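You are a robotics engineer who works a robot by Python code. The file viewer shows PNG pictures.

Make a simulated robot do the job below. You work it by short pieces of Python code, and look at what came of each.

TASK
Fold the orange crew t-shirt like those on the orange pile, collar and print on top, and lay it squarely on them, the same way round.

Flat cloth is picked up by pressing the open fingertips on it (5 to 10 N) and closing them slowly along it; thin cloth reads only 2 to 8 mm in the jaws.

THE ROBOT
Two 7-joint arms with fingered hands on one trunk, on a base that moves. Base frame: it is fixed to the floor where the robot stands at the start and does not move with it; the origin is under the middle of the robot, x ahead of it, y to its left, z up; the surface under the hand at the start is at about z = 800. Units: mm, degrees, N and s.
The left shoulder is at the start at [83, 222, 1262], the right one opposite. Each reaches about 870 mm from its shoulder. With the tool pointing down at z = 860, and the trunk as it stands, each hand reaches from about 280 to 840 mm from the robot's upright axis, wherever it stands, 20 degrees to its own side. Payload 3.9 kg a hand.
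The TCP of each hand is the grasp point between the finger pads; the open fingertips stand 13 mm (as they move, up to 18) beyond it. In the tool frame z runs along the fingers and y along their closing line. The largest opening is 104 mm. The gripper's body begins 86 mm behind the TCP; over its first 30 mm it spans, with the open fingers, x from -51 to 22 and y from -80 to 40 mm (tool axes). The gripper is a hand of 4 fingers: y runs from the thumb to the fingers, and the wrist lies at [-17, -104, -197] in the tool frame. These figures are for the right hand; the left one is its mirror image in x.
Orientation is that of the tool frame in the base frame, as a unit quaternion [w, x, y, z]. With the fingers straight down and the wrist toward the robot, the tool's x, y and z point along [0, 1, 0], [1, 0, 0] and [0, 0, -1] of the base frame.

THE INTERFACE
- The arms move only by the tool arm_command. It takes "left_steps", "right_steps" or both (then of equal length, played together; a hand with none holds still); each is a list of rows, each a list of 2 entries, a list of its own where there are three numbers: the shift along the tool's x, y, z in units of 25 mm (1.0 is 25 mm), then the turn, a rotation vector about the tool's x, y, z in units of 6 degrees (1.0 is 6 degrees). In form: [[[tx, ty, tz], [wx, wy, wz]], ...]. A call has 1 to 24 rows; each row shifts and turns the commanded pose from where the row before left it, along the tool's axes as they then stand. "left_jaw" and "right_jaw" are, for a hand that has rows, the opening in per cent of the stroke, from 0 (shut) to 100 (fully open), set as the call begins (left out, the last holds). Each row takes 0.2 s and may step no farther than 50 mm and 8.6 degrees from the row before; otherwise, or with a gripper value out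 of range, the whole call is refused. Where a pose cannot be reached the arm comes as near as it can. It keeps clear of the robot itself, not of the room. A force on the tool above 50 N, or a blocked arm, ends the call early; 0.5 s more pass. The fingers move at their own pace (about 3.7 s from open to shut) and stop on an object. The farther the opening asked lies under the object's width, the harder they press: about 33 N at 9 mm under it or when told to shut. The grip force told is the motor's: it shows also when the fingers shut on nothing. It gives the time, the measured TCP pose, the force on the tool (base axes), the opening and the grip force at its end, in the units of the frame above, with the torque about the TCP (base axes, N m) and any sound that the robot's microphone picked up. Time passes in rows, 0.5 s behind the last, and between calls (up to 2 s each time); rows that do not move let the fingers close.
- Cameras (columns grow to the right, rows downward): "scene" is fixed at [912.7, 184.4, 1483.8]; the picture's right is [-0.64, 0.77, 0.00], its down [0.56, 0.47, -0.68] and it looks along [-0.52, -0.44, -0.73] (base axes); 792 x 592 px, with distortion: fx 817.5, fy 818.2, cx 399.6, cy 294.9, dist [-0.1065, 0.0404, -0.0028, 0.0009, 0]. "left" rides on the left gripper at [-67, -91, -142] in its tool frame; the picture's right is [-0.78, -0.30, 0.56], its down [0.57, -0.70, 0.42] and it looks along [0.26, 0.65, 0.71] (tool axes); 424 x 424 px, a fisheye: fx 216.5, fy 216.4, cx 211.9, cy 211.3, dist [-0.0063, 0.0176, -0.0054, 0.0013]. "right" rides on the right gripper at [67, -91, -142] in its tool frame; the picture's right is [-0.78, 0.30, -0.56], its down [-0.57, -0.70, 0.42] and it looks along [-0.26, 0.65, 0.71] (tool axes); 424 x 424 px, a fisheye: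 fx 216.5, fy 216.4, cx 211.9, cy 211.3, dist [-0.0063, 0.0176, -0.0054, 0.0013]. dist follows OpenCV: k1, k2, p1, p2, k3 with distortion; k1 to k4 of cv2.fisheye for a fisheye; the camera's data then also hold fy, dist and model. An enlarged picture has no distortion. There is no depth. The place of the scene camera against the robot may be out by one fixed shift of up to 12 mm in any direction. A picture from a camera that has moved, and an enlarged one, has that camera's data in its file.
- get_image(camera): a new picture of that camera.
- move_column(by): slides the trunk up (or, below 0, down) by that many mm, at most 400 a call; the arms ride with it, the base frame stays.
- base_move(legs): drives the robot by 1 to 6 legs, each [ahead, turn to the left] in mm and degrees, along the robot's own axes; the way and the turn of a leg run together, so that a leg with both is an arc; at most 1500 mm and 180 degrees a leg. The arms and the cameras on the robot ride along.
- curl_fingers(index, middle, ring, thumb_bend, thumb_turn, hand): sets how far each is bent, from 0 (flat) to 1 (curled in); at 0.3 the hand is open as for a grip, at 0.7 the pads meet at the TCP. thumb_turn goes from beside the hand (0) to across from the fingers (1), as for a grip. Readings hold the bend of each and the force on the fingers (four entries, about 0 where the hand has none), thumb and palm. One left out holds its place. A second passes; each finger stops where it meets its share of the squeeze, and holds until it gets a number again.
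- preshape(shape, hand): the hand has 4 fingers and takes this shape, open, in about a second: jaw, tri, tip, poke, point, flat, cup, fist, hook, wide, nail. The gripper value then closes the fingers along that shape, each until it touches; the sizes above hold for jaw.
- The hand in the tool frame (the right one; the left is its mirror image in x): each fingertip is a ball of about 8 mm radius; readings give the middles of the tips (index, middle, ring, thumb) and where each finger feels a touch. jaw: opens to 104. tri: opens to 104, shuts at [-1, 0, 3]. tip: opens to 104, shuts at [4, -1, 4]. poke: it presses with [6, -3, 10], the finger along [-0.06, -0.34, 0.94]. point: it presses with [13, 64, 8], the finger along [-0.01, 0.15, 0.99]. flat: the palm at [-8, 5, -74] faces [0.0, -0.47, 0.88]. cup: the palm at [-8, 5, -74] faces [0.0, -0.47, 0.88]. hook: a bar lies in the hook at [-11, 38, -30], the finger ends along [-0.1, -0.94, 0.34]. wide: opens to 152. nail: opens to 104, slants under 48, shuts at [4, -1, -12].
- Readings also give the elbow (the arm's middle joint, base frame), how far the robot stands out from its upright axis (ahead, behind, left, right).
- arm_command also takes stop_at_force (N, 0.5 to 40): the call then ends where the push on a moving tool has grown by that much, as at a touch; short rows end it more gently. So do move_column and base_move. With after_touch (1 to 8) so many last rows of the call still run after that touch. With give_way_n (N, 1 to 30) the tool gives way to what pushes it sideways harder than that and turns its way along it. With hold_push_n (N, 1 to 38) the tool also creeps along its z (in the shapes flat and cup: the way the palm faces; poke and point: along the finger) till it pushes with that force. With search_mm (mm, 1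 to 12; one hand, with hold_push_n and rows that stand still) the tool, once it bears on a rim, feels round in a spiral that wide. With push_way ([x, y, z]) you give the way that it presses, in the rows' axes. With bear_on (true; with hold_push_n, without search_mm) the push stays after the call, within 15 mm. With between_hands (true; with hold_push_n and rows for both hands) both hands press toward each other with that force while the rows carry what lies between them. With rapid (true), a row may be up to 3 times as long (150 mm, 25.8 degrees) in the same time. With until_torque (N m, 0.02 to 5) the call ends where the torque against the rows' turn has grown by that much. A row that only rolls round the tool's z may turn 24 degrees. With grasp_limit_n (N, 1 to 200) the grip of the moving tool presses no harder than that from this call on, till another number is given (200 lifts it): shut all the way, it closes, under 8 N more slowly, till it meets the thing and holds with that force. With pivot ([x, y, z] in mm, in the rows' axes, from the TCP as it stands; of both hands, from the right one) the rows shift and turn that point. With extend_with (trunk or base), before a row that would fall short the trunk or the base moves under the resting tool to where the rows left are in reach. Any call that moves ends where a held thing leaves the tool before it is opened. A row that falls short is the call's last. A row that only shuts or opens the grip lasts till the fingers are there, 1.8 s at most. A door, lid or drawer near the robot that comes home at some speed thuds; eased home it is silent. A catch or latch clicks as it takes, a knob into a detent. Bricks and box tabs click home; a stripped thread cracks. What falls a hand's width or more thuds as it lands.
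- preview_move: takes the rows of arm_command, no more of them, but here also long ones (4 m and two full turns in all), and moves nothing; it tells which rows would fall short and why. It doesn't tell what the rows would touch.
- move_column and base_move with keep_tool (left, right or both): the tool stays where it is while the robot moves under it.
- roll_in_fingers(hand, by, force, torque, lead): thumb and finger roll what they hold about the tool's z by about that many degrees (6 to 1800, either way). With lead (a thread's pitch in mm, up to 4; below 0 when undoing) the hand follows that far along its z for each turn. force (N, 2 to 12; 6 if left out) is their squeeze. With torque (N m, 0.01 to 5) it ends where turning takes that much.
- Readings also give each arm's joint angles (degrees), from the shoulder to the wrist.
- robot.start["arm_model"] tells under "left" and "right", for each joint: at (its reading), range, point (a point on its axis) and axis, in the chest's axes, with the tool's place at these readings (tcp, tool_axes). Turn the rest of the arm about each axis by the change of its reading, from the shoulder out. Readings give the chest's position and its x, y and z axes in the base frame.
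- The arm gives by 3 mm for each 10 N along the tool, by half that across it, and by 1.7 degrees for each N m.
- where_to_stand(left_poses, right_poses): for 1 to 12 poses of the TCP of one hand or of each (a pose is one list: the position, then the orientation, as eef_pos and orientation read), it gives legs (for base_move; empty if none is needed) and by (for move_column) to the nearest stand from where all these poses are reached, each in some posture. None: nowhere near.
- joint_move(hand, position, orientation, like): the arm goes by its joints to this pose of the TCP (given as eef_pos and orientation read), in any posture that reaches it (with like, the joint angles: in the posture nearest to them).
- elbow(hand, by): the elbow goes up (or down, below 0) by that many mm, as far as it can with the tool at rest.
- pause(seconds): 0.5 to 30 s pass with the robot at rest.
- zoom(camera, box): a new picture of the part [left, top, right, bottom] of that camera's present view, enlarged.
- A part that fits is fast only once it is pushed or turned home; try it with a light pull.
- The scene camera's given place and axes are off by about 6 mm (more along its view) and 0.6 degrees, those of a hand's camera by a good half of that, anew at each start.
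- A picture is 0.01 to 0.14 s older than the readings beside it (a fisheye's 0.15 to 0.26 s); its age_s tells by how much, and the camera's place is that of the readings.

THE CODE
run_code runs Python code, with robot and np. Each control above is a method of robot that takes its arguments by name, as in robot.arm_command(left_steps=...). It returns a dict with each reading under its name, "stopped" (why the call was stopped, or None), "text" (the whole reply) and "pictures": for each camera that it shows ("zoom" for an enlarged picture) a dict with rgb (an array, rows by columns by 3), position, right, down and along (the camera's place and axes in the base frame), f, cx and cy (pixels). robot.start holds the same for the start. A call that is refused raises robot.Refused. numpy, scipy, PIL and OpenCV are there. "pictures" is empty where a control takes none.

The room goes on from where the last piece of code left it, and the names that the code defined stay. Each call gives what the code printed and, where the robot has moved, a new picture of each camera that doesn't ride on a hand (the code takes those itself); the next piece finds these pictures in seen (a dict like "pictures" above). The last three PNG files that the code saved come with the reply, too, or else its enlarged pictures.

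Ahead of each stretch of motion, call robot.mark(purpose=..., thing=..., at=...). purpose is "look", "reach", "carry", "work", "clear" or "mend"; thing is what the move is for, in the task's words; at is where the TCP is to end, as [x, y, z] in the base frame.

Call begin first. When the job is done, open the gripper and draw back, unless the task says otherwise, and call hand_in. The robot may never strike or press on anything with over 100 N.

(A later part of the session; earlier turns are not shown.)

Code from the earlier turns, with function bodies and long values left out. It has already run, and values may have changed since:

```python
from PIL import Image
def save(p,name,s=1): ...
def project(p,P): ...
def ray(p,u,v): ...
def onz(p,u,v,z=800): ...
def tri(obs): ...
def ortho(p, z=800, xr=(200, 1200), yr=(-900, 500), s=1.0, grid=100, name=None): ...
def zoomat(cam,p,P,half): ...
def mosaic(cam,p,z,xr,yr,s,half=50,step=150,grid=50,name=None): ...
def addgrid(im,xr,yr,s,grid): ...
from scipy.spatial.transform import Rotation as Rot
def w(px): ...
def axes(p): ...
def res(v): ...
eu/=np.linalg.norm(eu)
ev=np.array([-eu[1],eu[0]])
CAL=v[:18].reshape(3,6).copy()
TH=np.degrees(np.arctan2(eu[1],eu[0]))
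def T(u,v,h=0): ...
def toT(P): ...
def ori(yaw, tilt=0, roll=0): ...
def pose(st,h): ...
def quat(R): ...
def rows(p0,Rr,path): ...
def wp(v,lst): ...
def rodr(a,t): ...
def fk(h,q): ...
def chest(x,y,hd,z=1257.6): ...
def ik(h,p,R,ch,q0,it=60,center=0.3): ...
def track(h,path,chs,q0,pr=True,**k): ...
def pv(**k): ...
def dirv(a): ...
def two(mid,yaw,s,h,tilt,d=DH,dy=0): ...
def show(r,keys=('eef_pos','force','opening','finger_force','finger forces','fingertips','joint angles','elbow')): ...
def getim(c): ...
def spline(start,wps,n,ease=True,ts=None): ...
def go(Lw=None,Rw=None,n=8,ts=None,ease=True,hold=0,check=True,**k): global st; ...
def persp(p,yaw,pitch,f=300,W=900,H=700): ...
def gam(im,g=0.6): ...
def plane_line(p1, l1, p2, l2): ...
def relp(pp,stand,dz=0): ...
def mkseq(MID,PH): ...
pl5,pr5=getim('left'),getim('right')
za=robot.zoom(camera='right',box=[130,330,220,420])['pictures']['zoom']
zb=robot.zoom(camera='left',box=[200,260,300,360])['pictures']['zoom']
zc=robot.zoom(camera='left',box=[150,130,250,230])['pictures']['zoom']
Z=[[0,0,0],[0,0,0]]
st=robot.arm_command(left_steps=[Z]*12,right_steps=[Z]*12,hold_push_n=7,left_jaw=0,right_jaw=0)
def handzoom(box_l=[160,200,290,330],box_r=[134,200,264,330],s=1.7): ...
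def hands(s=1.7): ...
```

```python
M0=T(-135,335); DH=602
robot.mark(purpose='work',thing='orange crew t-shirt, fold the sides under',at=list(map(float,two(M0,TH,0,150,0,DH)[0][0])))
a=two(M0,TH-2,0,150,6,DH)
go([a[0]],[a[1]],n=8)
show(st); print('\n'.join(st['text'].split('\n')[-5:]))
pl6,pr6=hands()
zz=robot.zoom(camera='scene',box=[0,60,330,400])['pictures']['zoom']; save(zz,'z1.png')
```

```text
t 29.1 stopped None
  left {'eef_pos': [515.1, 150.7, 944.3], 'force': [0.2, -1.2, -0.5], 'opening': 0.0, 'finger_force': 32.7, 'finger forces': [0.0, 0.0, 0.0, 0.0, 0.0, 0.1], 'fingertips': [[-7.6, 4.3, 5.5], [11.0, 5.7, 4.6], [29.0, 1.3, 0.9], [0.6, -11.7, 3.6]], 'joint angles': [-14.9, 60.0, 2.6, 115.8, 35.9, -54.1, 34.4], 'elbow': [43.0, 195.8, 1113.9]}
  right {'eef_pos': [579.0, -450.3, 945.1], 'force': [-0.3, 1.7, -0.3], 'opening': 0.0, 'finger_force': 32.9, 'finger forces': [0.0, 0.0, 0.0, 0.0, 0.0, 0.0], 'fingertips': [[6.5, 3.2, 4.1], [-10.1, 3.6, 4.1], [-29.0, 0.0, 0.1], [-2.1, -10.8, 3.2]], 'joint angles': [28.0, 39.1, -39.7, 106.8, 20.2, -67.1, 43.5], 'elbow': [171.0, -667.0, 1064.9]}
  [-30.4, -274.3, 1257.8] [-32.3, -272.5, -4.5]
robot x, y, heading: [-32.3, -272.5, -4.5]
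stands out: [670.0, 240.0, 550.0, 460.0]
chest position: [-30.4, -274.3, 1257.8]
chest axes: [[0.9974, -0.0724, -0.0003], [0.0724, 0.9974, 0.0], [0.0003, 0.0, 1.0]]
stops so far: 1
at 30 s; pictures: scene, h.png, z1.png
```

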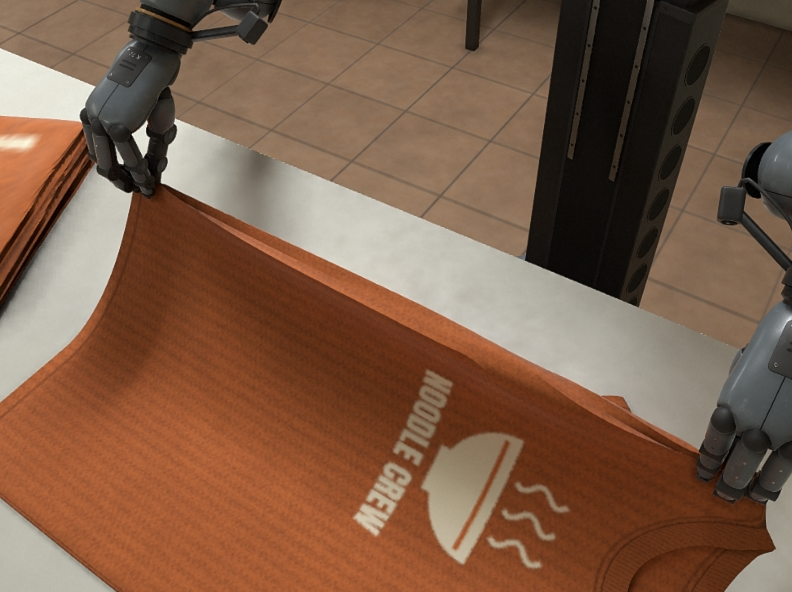

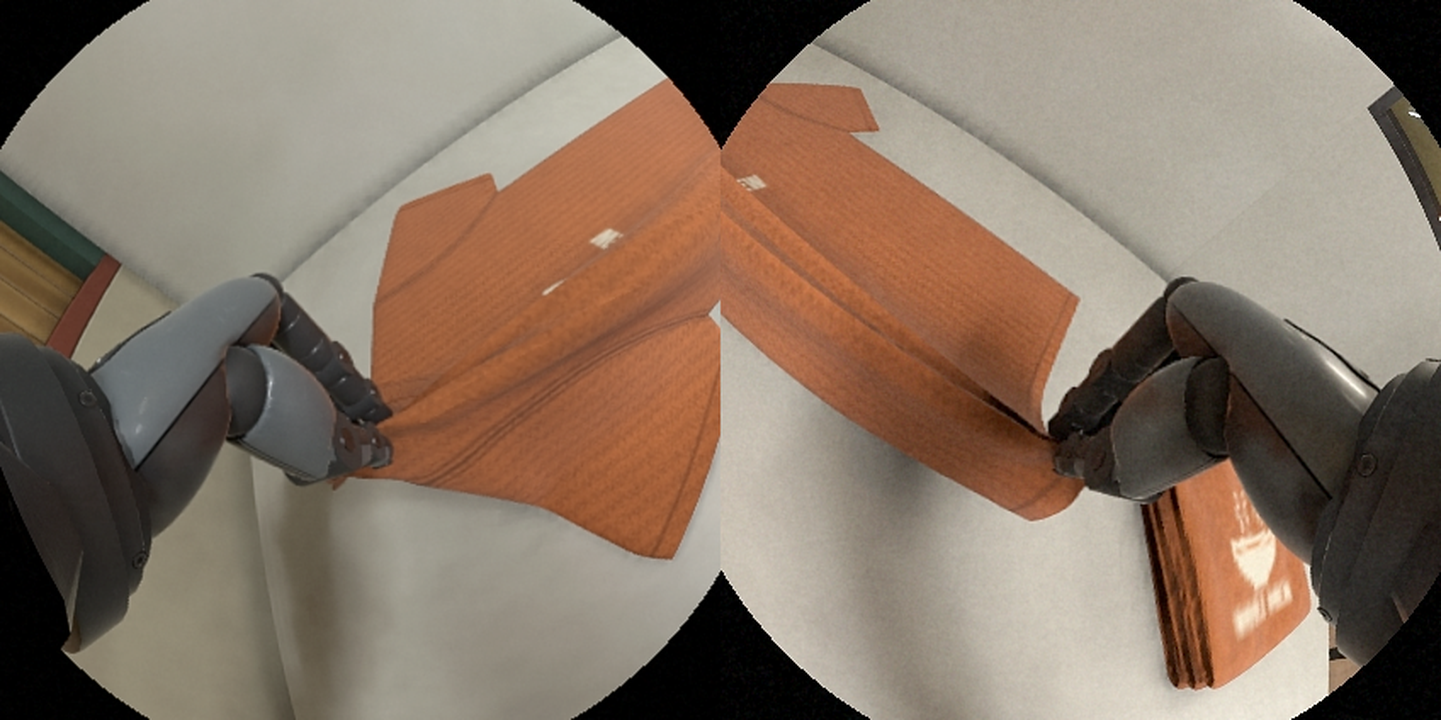

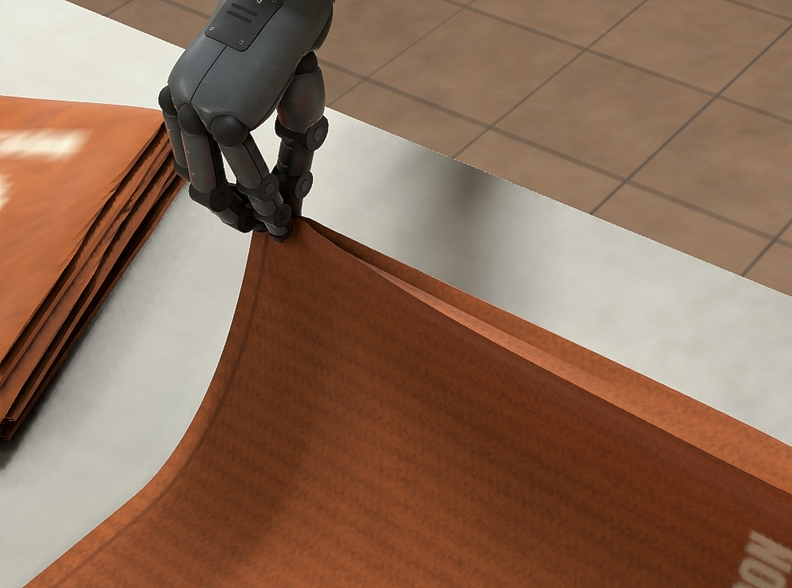

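```python
zz=robot.zoom(camera='scene',box=[380,290,792,592])['pictures']['zoom']; Image.fromarray(gam(zz['rgb'],.75)).resize((1188,int(zz['rgb'].shape[0]*1.5))).save('z1.png')
handzoom([180,110,424,354],[0,90,244,334],1.7)
```

```text
at 30 s; pictures: z1.png, hz.png
```

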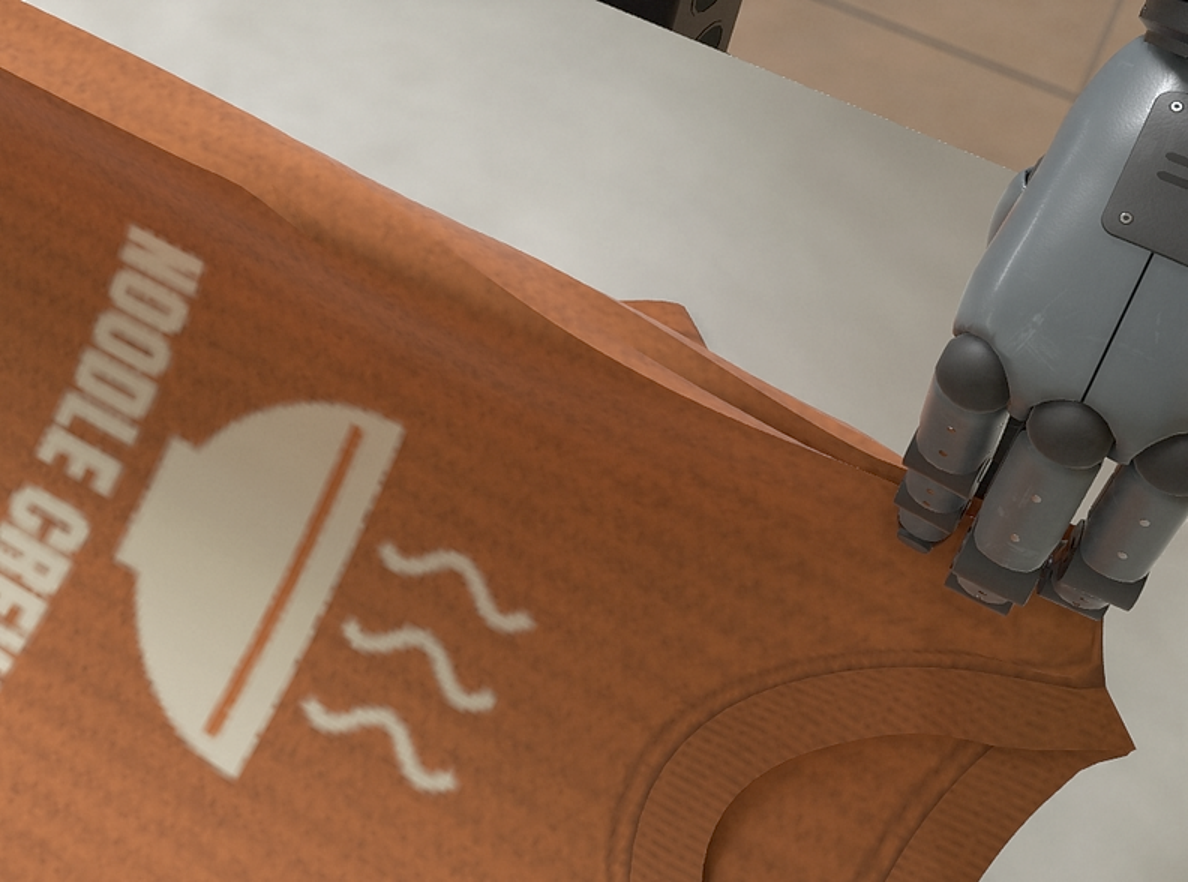

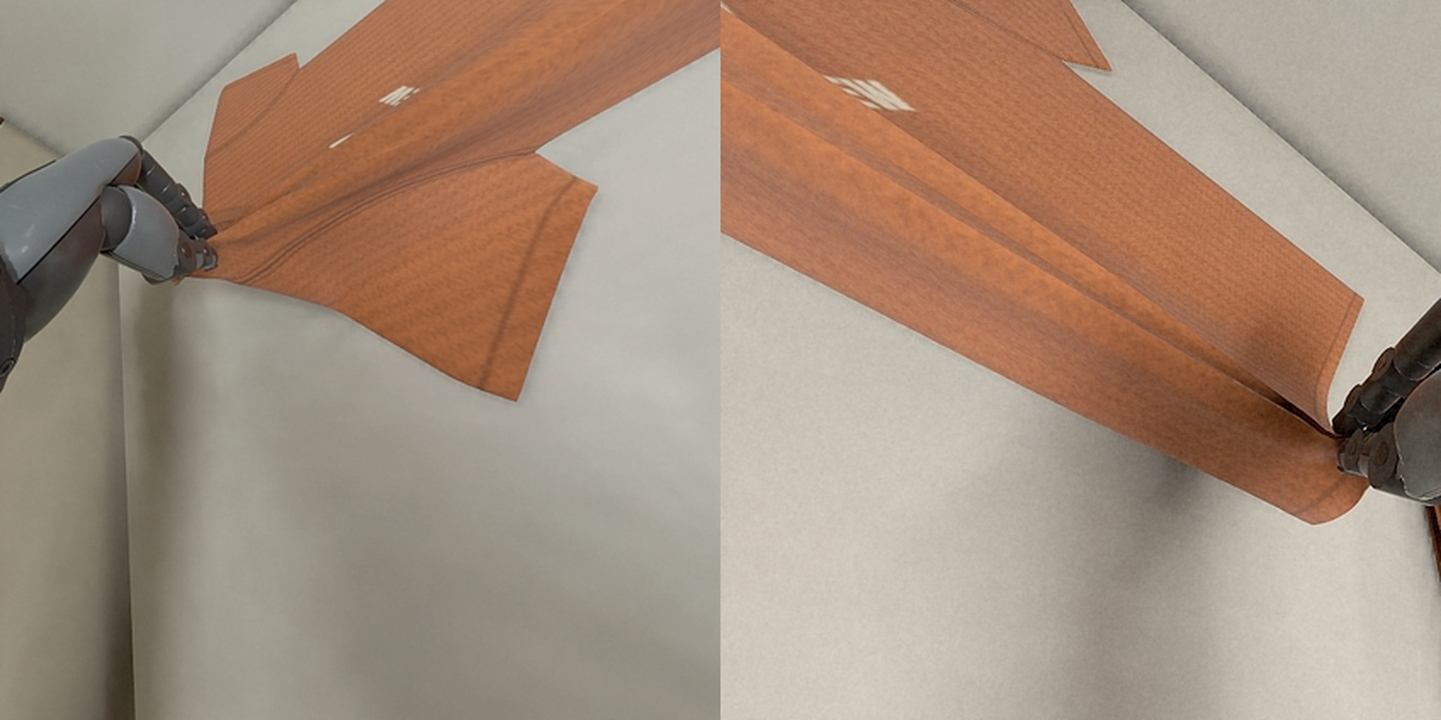

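```python
PR,RR=pose(st,'right'); th=PR+RR.apply(st['right_fingertips'][3])+np.array([0,0,-9])
print('thumb contact',toT(th))
d=ray(pr6,(1032-721)/1.7,520/1.7)
for t in range(160,280,15):
    X=pr6['position']+d*t; print(t,toT(X),round(np.linalg.norm(X-th)))
# far hem corner, sleeve tips on the table
print('far hem',toT(onz(pr6,(1079-721)/1.7,297/1.7,801)))
print('near sleeve',toT(onz(pl6,671/1.7,558/1.7,801)))
print('hem curve')
for px in [(137,196),(131,232),(118,270),(103,305),(80,338),(40,372),(0,403)]:
    d=ray(seen['scene'],*px); o=toT(seen['scene']['position']+CAL[2,:3]); d=Rot.from_rotvec(np.radians(CAL[2,3:])).apply(d)
    t=(3-o[1])/(d[:2]@ev); print(px,np.array([o[0]+t*(d[:2]@eu),o[2]+t*d[2]]))
```

```text
thumb contact [-155.7   30.9  131.8]
160 [-196.    40.5  139.6] 42
175 [-191.2   34.5  126.6] 36
190 [-186.5   28.6  113.7] 36
205 [-181.7   22.7  100.8] 41
220 [-176.9   16.8   87.8] 51
235 [-172.2   10.8   74.9] 63
250 [-167.4    4.9   62. ] 75
265 [-162.7   -1.    49.1] 89
far hem [152.    8.4   1. ]
near sleeve [-253.3  532.1    1. ]
hem curve
(137, 196) [-146.7  113.8]
(131, 232) [-125.3   77.7]
(118, 270) [-93.7  45.4]
(103, 305) [-60.7  18.5]
(80, 338) [-19.6   2.8]
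(40, 372) [38.   4.5]
(0, 403) [90.4  9.7]
at 30 s; pictures: none, as the robot has not moved
```

```python
def tw(u,h,tilt,dy=0,vm=335,d=602,yaw=None):
    return two(T(u,vm),TH if yaw is None else yaw,0,h,tilt,d,dy)
def cur_stand():
    c=np.array(st['chest position']); a=st['chest axes'][0]; return c,np.degrees(np.arctan2(a[1],a[0]))
def moved(pp,ahead=0,turn=0,dz=0):
    # pose as it would be seen if the robot had driven ahead, turned, and lifted
    c,hd=cur_stand(); c=np.array([c[0],c[1],0]); n=c+dirv(hd)*ahead+np.array([0,0,dz]); Rz=Rot.from_euler('z',-turn,degrees=True)
    return (c+Rz.apply(pp[0]-n),Rz*pp[1])
def pv2(sq):
    return pv(left_steps=rows(*pose(st,'left'),[s[0] for s in sq]),right_steps=rows(*pose(st,'right'),[s[1] for s in sq]))
def mv(s,**k): return (moved(s[0],**k),moved(s[1],**k))
print(toT(st['chest position']))
for top in [(-215,520,25,0),(-240,520,10,0),(-270,520,0,0),(-270,520,0,20),(-300,520,-15,20),(-330,520,-20,25),(-360,520,-20,30)]:
    for dz in (0,120,220):
        sq=[tw(-150,250,5),mv(tw((top[0]-150)/2,400,top[2],top[3]),dz=dz/2),mv(tw(*top),dz=dz)]
        print(top,dz,[t[:110] for t in pv2(sq)])
```

```text
[-723.8  292.4  457.8]
(-215, 520, 25, 0) 0 ['every row is in reach']
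(-215, 520, 25, 0) 120 ['every row is in reach']
(-215, 520, 25, 0) 220 ['every row is in reach']
(-240, 520, 10, 0) 0 ['every row is in reach']
(-240, 520, 10, 0) 120 ['every row is in reach']
(-240, 520, 10, 0) 220 ['every row is in reach']
(-270, 520, 0, 0) 0 ['every row is in reach']
(-270, 520, 0, 0) 120 ['every row is in reach']
(-270, 520, 0, 0) 220 ['left hand would fall short: row 3 (row 3: joint 1, 4 at its end (1 is at the shoulder); short by 11.0 mm and 0']
(-270, 520, 0, 20) 0 ['every row is in reach']
(-270, 520, 0, 20) 120 ['every row is in reach']
(-270, 520, 0, 20) 220 ['every row is in reach']
(-300, 520, -15, 20) 0 ['every row is in reach']
(-300, 520, -15, 20) 120 ['every row is in reach']
(-300, 520, -15, 20) 220 ['every row is in reach']
(-330, 520, -20, 25) 0 ['every row is in reach']
(-330, 520, -20, 25) 120 ['every row is in reach']
(-330, 520, -20, 25) 220 ['every row is in reach']
(-360, 520, -20, 30) 0 ['every row is in reach']
(-360, 520, -20, 30) 120 ['every row is in reach']
(-360, 520, -20, 30) 220 ['left hand would fall short: row 3 (row 3: joint 4 at its end (1 is at the shoulder); short by 9.0 mm and 0.0 d']
at 30 s; pictures: scene
```

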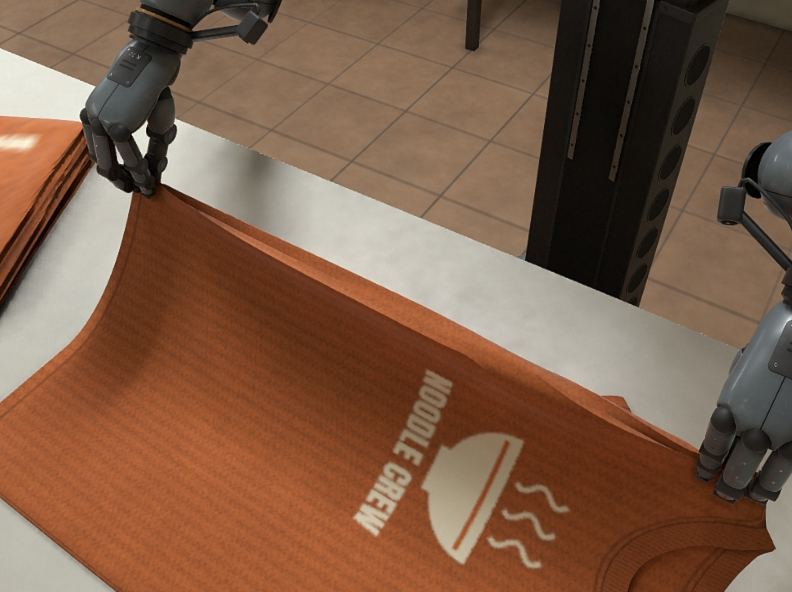

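```python
sq=[tw(-200,330,-5,12),tw(-358,525,-20,28)]
robot.mark(purpose='work',thing='orange crew t-shirt, lift it to turn it face down with one side folded in',at=list(map(float,sq[-1][0][0])))
go([s[0] for s in sq],[s[1] for s in sq],n=18,hold=4)
show(st); print('\n'.join(st['text'].split('\n')[-8:])); print(toT(st['left_elbow']))
pl7,pr7=hands()
```

```text
t 34.5 stopped None
  left {'eef_pos': [283.0, 118.9, 1324.9], 'force': [0.6, -2.4, -0.9], 'opening': 0.0, 'finger_force': 33.1, 'finger forces': [0.0, 0.0, 0.0, 0.0, 0.1, 0.0], 'fingertips': [[-7.6, 4.3, 5.5], [11.0, 5.7, 4.6], [29.0, 1.3, 0.9], [0.6, -11.7, 3.6]], 'joint angles': [-41.5, 88.8, 92.6, 120.7, 121.4, -115.0, 15.6], 'elbow': [19.1, 230.0, 1302.0]}
  right {'eef_pos': [368.5, -478.2, 1325.0], 'force': [-0.5, 2.6, -0.3], 'opening': 0.0, 'finger_force': 33.2, 'finger forces': [0.0, 0.0, 0.0, 0.1, 0.0, 0.0], 'fingertips': [[6.5, 3.2, 4.1], [-10.1, 3.6, 4.1], [-29.0, 0.0, 0.1], [-2.1, -10.8, 3.2]], 'joint angles': [81.9, 79.8, -29.9, 120.8, 117.7, -104.8, 30.0], 'elbow': [174.1, -745.1, 1353.0]}
  [-30.6, -274.2, 1257.2] [-32.3, -272.5, -4.5]
left joints allow a turn about the tool's z of: [40.0, -40.0]
right joints allow a turn about the tool's z of: [150.0, -80.0]
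trunk travel left (down, up): [-711.0, 229.0]
robot x, y, heading: [-32.3, -272.5, -4.5]
stands out: [490.0, 240.0, 580.0, 530.0]
chest position: [-30.6, -274.2, 1257.2]
chest axes: [[0.9974, -0.0724, -0.0002], [0.0724, 0.9974, 0.0], [0.0002, 0.0, 1.0]]
stops so far: 1
[-604.1  784.7  502. ]
at 35 s; pictures: scene, h.png
```

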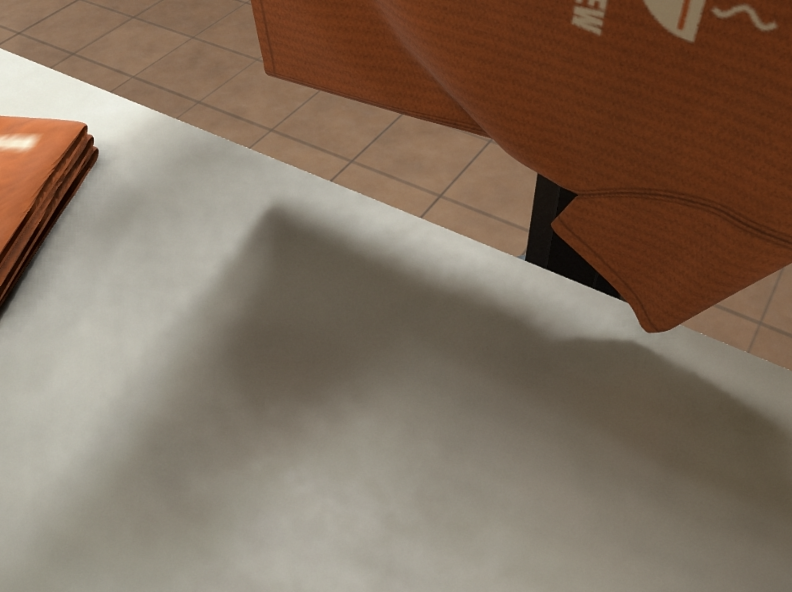

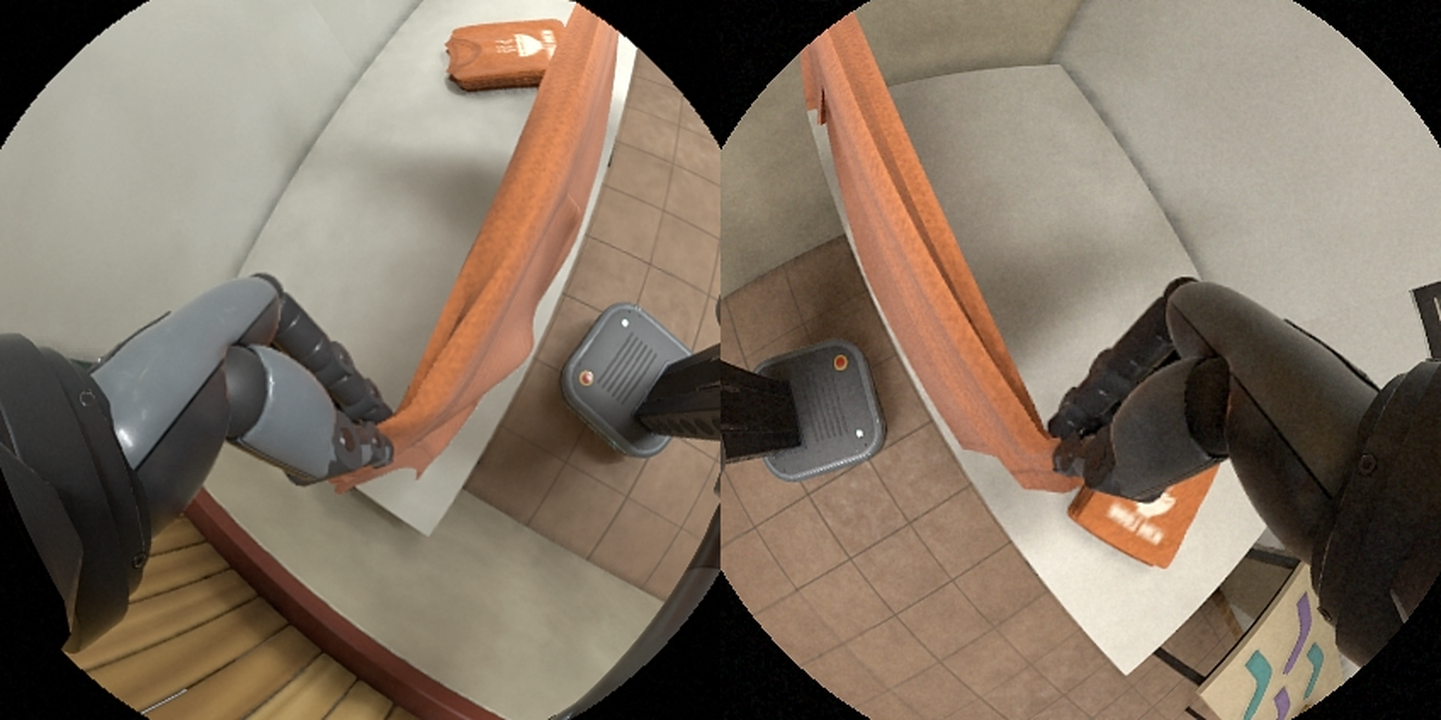

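```python
def calp(p,i=2):
    q=dict(p); Rm=Rot.from_rotvec(np.radians(CAL[i,3:])); q['position']=p['position']+CAL[i,:3]
    for k in ('right','down','along'): q[k]=Rm.apply(p[k])
    return q
def onv(p,u_,v_,vv):
    d=ray(p,u_,v_); o=toT(p['position']); t=(vv-o[1])/(d[:2]@ev); return toT(p['position']+t*d)
sc=getim('scene'); save(sc,'z1.png'); scc=calp(sc)
print('tip',onv(scc,655,332,531),'hem',onv(scc,268,75,3),'armpit',onv(scc,578,195,417),'sl low',onv(scc,552,226,398))
print('right cam hem corner',tri([(scc,268,75),(pr7,(963-721)/1.7,447/1.7)]))
X,e=tri([(scc,268,75),(pr7,(963-721)/1.7,447/1.7)]); print(toT(X))
for ah,dz in [(0,0),(0,-200),(125,-200),(125,-100),(125,0),(160,0),(160,-100)]:
  for tl in (-20,0):
    sq=[tw(-230,370,-10,14),tw(-80,215,0,0),mv(tw(-80,215,0),ahead=ah,dz=dz),mv(tw(110,22,tl),ahead=ah,dz=dz)]
    print(ah,dz,tl,[t[:110] for t in pv2(sq)])
```

```text
tip [-389.8  531.   -28.8] hem [-379.6    3.   138.6] armpit [-366.9  417.   140. ] sl low [-358.4  398.    94.7]
right cam hem corner (array([ 347. , -508.8,  937.8]), [np.float64(5.560509261511424), np.float64(5.5605092615115534)])
[-383.1    7.2  137.8]
0 0 -20 ['left hand would fall short: row 4 (row 4: joint 1, 2 at its end (1 is at the shoulder); short by 205.0 mm and ', 'right hand would fall short: row 4 (row 4: the arm is stretched; short by 137.0 mm and 10.0 degrees; no clear ']
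0 0 0 ['left hand would fall short: row 4 (row 4: joint 1, 2 at its end (1 is at the shoulder); short by 198.0 mm and ', 'right hand would fall short: row 4 (row 4: the arm is stretched; short by 102.0 mm and 0.0 degrees; no clear p']
0 -200 -20 ['left hand would fall short: row 4 (row 4: joint 1, 2 at its end (1 is at the shoulder); short by 136.0 mm and ', 'right hand would fall short: row 4 (row 4: the arm is stretched; short by 122.0 mm and 9.0 degrees; no clear p']
0 -200 0 ['left hand would fall short: row 4 (row 4: joint 1, 2 at its end (1 is at the shoulder); short by 98.0 mm and 0', 'right hand would fall short: row 4 (row 4: the arm is stretched; short by 64.0 mm and 0.0 degrees; no clear po']
125 -200 -20 ['left hand would fall short: row 4 (row 4: joint 1, 2 at its end (1 is at the shoulder); short by 32.0 mm and 2']
125 -200 0 ['every row is in reach']
125 -100 -20 ['left hand would fall short: row 4 (row 4: joint 1, 2 at its end (1 is at the shoulder); short by 71.0 mm and 5', 'right hand would fall short: row 4 (row 4: the arm is stretched; short by 8.0 mm and 1.0 degrees; the last pos']
125 -100 0 ['left hand would fall short: row 4 (row 4: joint 1 at its end (1 is at the shoulder); short by 51.0 mm and 0.0 ']
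125 0 -20 ['right hand would fall short: row 4 (row 4: the arm is stretched; short by 31.0 mm and 2.0 degrees; the last po']
125 0 0 ['every row is in reach']
160 0 -20 ['right hand would fall short: row 4 (row 4: the arm is stretched; short by 5.0 mm and 0.0 degrees; the last pos']
160 0 0 ['every row is in reach']
160 -100 -20 ['left hand would fall short: row 4 (row 4: joint 1, 2 at its end (1 is at the shoulder); short by 48.0 mm and 4']
160 -100 0 ['every row is in reach']
at 38 s; pictures: scene, z1.png
```

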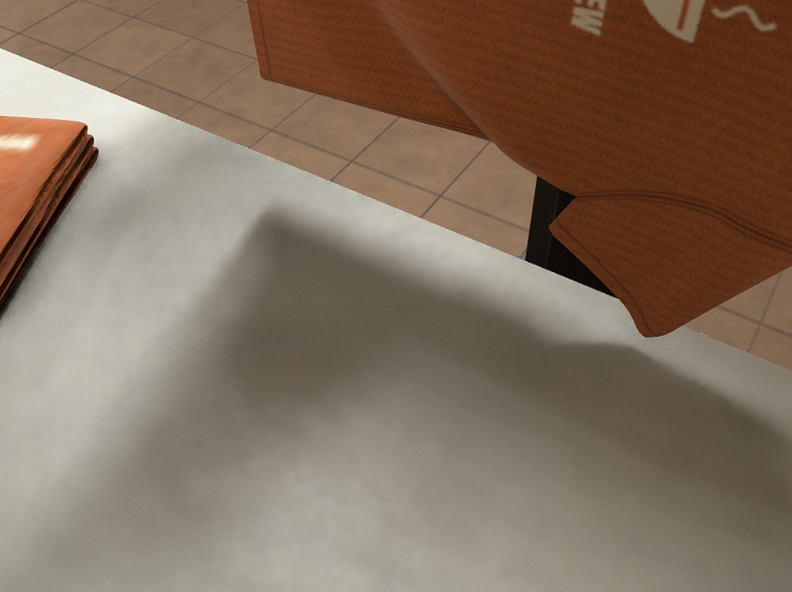

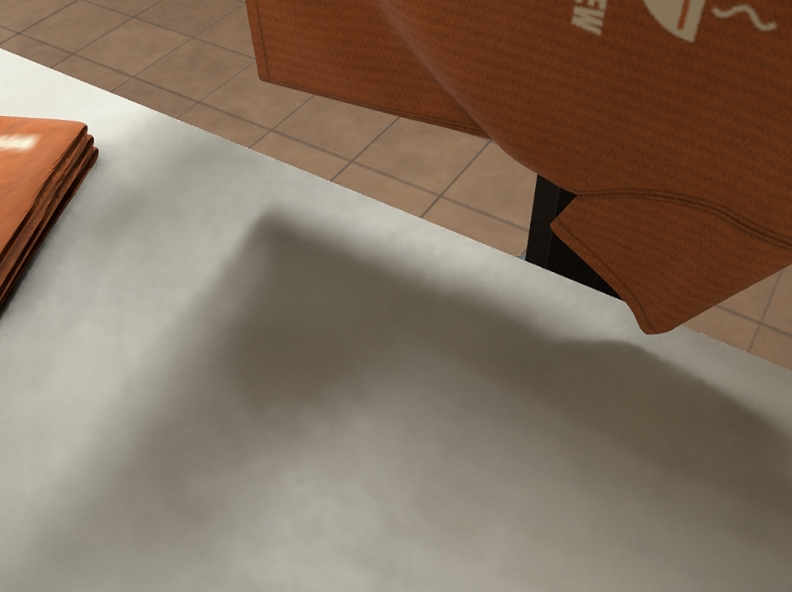

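```python
def dense(sq,n,ts=None):
    return list(zip(spline(pose(st,'left'),[s[0] for s in sq],n,False,ts),spline(pose(st,'right'),[s[1] for s in sq],n,False,ts)))
first=[tw(-335,500,-18,25,d=606),tw(-215,378,-8,10,d=611),tw(-70,232,0,0,d=611)]
d1=dense(first,14)
print(pv2(d1))
for ah,dz in [(160,0),(160,-100),(190,0),(190,-60)]:
  for tl in (-20,-10,0):
    sq=d1+[mv(first[-1],ahead=ah*k/3,dz=dz*k/3) for k in (1,2,3)]+[mv(tw(-70+205*k/6,232-210*k/6,tl*k/6),ahead=ah,dz=dz) for k in range(1,7)]
    print(ah,dz,tl,[t[:130] for t in pv2(sq)])
# column and base, from the hand cameras
ortho(pl7,250,(-400,400),(-700,100),1.0,100,name='a.png')
X,e=tri([(pl7,586/1.7,378/1.7),(pr7,(841-721)/1.7,362/1.7)]); print('button',X,e)
X,e=tri([(pl7,636/1.7,414/1.7),(pr7,(796-721)/1.7,385/1.7)]); print('column foot left',X,e)
```

```text
['every row is in reach']
160 0 -20 ['right hand would fall short: row 23 (row 23: the arm is stretched; short by 25.0 mm and 2.0 degrees; the last pose is in reach wit']
160 0 -10 ['every row is in reach']
160 0 0 ['every row is in reach']
160 -100 -20 ['left hand would fall short: row 22, 23 (row 22: joint 1, 2 at its end (1 is at the shoulder); short by 17.0 mm and 1.0 degrees; an']
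160 -100 -10 ['left hand would fall short: row 23 (row 23: joint 1, 2 at its end (1 is at the shoulder); short by 48.0 mm and 2.0 degrees; anothe']
160 -100 0 ['left hand would fall short: row 23 (row 23: joint 1 at its end (1 is at the shoulder); short by 48.0 mm and 0.0 degrees; another p']
190 0 -20 ['every row is in reach']
190 0 -10 ['every row is in reach']
190 0 0 ['every row is in reach']
190 -60 -20 ['every row is in reach']
190 -60 -10 ['every row is in reach']
190 -60 0 ['every row is in reach']
button [ 113.8 -174.6  249.8] [np.float64(9.84987200180757), np.float64(9.8498720018076)]
column foot left [ -93.9 -186.1  204.7] [np.float64(6.852186377928805), np.float64(6.852186377928803)]
at 38 s; pictures: scene, a.png
```

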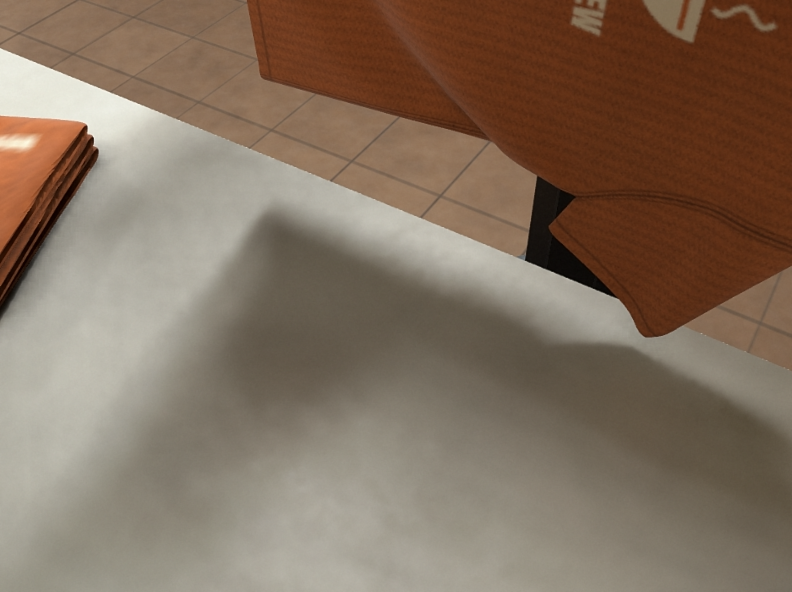

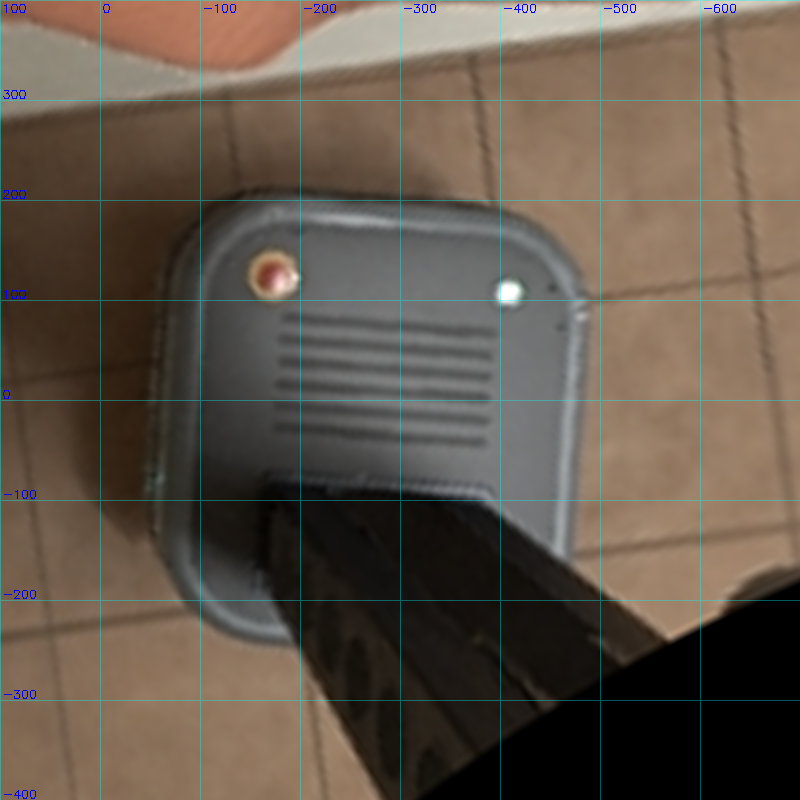

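```python
robot.mark(purpose='work',thing='orange crew t-shirt, lay it face down with the first side folded in',at=list(map(float,tw(135,22,0)[0][0])))
go([s[0] for s in first],[s[1] for s in first],n=20,hold=2)
show(st); print('\n'.join(st['text'].split('\n')[-8:])); print(toT(st['left_elbow']))
pl8,pr8=hands()
```

```text
t 42.0 stopped None
  left {'eef_pos': [567.9, 160.9, 1032.1], 'force': [0.4, -1.9, -0.2], 'opening': 0.0, 'finger_force': 33.3, 'finger forces': [0.1, 0.0, 0.0, 0.0, 0.1, 0.0], 'fingertips': [[-7.6, 4.3, 5.5], [11.4, 8.1, 5.4], [29.0, 1.3, 0.9], [0.6, -11.7, 3.6]], 'joint angles': [-49.9, 123.5, 23.5, 104.9, 76.5, -25.8, 54.8], 'elbow': [145.9, 186.0, 1383.0]}
  right {'eef_pos': [653.7, -441.8, 1031.5], 'force': [-0.7, 2.1, -0.1], 'opening': 0.0, 'finger_force': 33.3, 'finger forces': [0.0, 0.1, 0.1, 0.0, 0.0, 0.0], 'fingertips': [[6.5, 3.2, 4.1], [-10.1, 3.6, 4.1], [-29.0, 0.0, 0.1], [-2.1, -10.8, 3.2]], 'joint angles': [63.5, 50.1, -62.0, 93.0, 52.3, -62.4, 47.3], 'elbow': [266.0, -675.1, 1211.0]}
  [-30.4, -273.9, 1257.9] [-32.3, -272.5, -4.5]
left joints allow a turn about the tool's z of: [0.0, -80.0]
right joints allow a turn about the tool's z of: [110.0, -80.0]
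trunk travel left (down, up): [-711.0, 229.0]
robot x, y, heading: [-32.3, -272.5, -4.5]
stands out: [750.0, 240.0, 540.0, 450.0]
chest position: [-30.4, -273.9, 1257.9]
chest axes: [[0.9974, -0.0724, -0.0003], [0.0724, 0.9974, -0.0001], [0.0003, 0.0, 1.0]]
stops so far: 1
[-484.7  723.4  583. ]
at 42 s; pictures: scene, h.png
```

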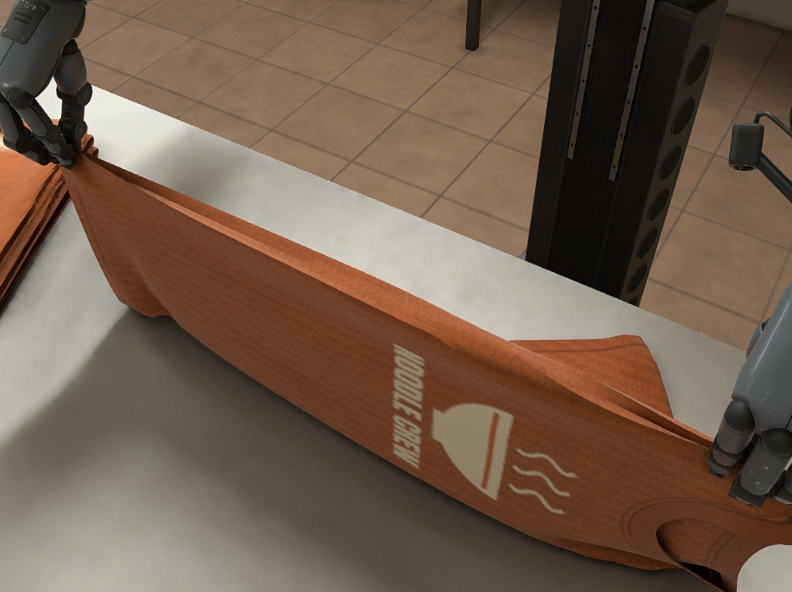

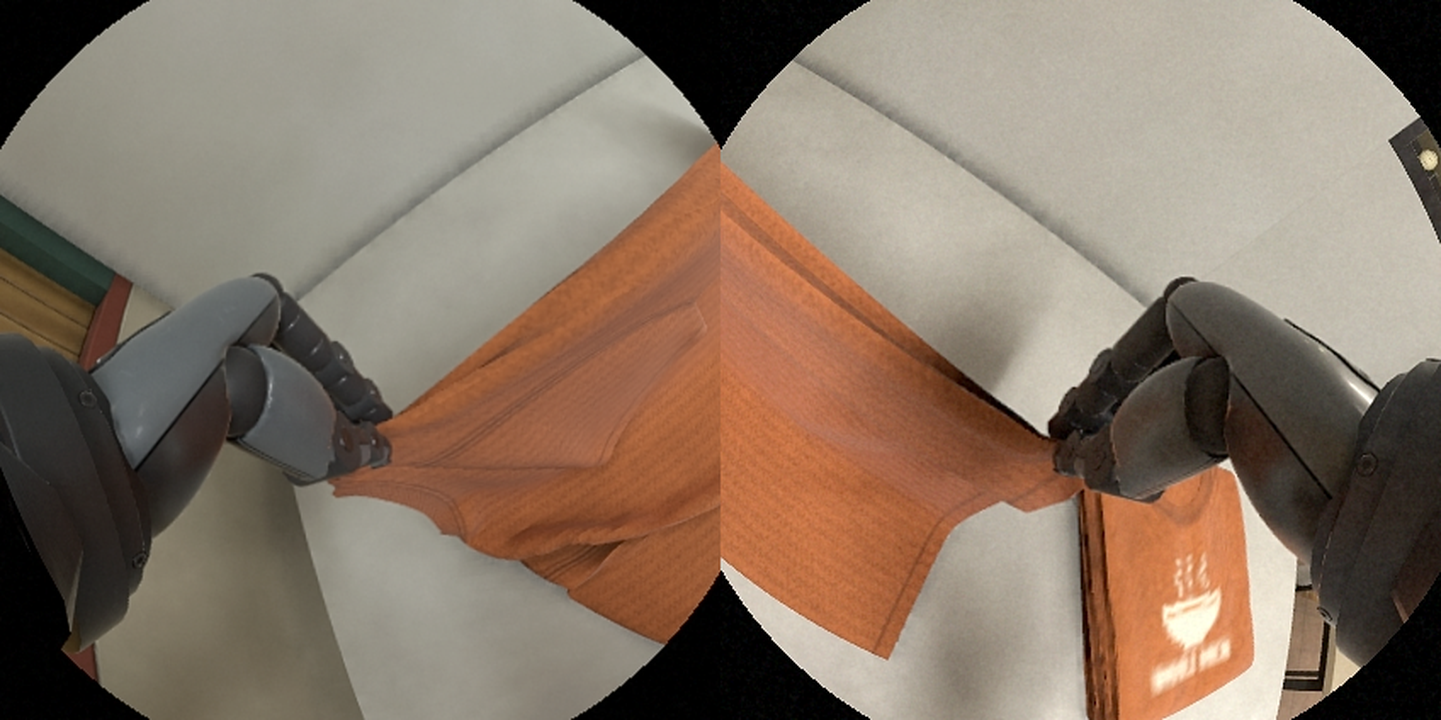

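```python
for ah in (170,200):
  for tl in (-15,0):
    sq=[mv(first[-1],ahead=ah*k/6) for k in range(1,7)]+[mv(tw(-70+245*k/10,232-210*(k/10)**1.3,tl*k/10),ahead=ah) for k in range(1,11)]
    print(ah,tl,[t[:130] for t in pv2(sq)])
st=robot.base_move(legs=[[200,0]],keep_tool='both')
show(st); print('\n'.join(st['text'].split('\n')[-8:])); print(toT(st['left_elbow']),toT(st['chest position']),toT(st['left_eef_pos']),toT(st['right_eef_pos']))
```

```text
170 -15 ['right hand would fall short: row 15, 16 (row 15: the arm is stretched; short by 3.0 mm and 0.0 degrees; the last pose is in reach ']
170 0 ['every row is in reach']
200 -15 ['right hand would fall short: row 16 (row 16: the arm is stretched; short by 11.0 mm and 0.0 degrees; the last pose is in reach wit']
200 0 ['every row is in reach']
t 47.3 stopped None
  left {'eef_pos': [564.5, 161.9, 1031.3], 'force': [0.4, -1.3, -0.7], 'opening': 0.0, 'finger_force': 33.2, 'finger forces': [0.0, 0.0, 0.0, 0.1, 0.0, 0.0], 'fingertips': [[-7.6, 4.3, 5.5], [11.4, 8.1, 5.4], [29.0, 1.3, 0.9], [0.6, -11.7, 3.6]], 'joint angles': [-61.8, 65.9, 45.7, 138.9, 58.7, -53.1, 33.5], 'elbow': [108.0, 187.9, 1241.0]}
  right {'eef_pos': [651.2, -440.4, 1031.7], 'force': [-0.3, 2.0, -0.2], 'opening': 0.0, 'finger_force': 32.8, 'finger forces': [0.0, 0.0, 0.0, 0.0, 0.1, 0.0], 'fingertips': [[6.5, 3.2, 4.1], [-10.1, 3.6, 4.1], [-29.0, 0.0, 0.1], [-2.1, -10.8, 3.2]], 'joint angles': [47.1, 71.9, -58.4, 138.8, 40.6, -71.7, 69.4], 'elbow': [366.2, -770.9, 1219.0]}
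  [166.4, -288.3, 1258.1] [166.8, -287.7, -3.9]
right_joint angles: [47.1, 71.9, -58.4, 138.8, 40.6, -71.7, 69.4]
right_elbow: [366.2, -770.9, 1219.0]
trunk travel left (down, up): [-711.0, 229.0]
robot x, y, heading: [166.8, -287.7, -3.9]
stands out: [550.0, 240.0, 540.0, 530.0]
chest position: [166.4, -288.3, 1258.1]
chest axes: [[0.9975, -0.0709, 0.0], [0.0709, 0.9975, -0.0001], [0.0, 0.0001, 1.0]]
stops so far: 1
[-522.   730.6  441. ] [-531.   250.9  458.1] [-73.6 640.8 231.3] [-72.3  32.3 231.7]
at 47 s; pictures: scene
```

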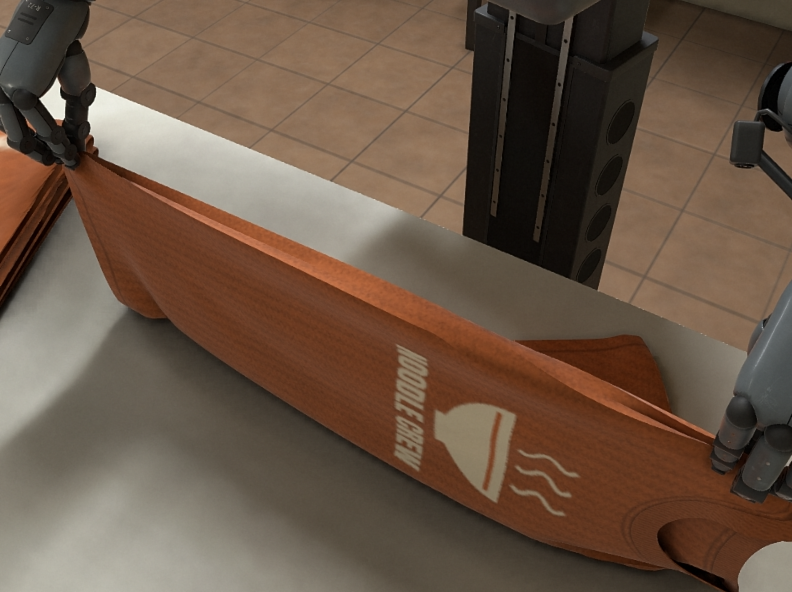

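```python
sq=[tw(25,185,-3,d=609),tw(140,70,-10,d=607)]
go([s[0] for s in sq],[s[1] for s in sq],n=13,hold=1)
show(st); print([l for l in st['text'].split('\n') if 'leant' in l]); print(toT(st['left_elbow']))
pl9,pr9=hands()
```

```text
t 50.8 stopped None
  left {'eef_pos': [776.3, 188.6, 869.8], 'force': [0.0, -1.5, -0.3], 'opening': 0.0, 'finger_force': 33.2, 'finger forces': [0.0, 0.0, 0.0, 0.0, 0.1, 0.1], 'fingertips': [[-7.6, 4.3, 5.5], [11.4, 8.1, 5.4], [29.0, 1.3, 0.9], [0.6, -11.7, 3.6]], 'joint angles': [18.0, 67.3, -28.3, 81.7, 59.0, -53.1, 24.9], 'elbow': [362.0, 178.1, 1152.1]}
  right {'eef_pos': [861.5, -410.3, 869.3], 'force': [-0.5, 2.3, 0.0], 'opening': 0.0, 'finger_force': 33.1, 'finger forces': [0.0, 0.0, 0.0, 0.1, 0.1, 0.0], 'fingertips': [[6.5, 3.2, 4.1], [-10.1, 3.6, 4.1], [-29.0, 0.0, 0.1], [-2.1, -10.8, 3.2]], 'joint angles': [61.0, 28.3, -69.4, 63.9, 52.3, -55.1, 41.6], 'elbow': [491.0, -597.9, 1152.0]}
  [166.7, -288.2, 1258.4] [166.7, -287.7, -3.9]
[]
[-271.9  685.2  352.1]
at 51 s; pictures: scene, h.png
```

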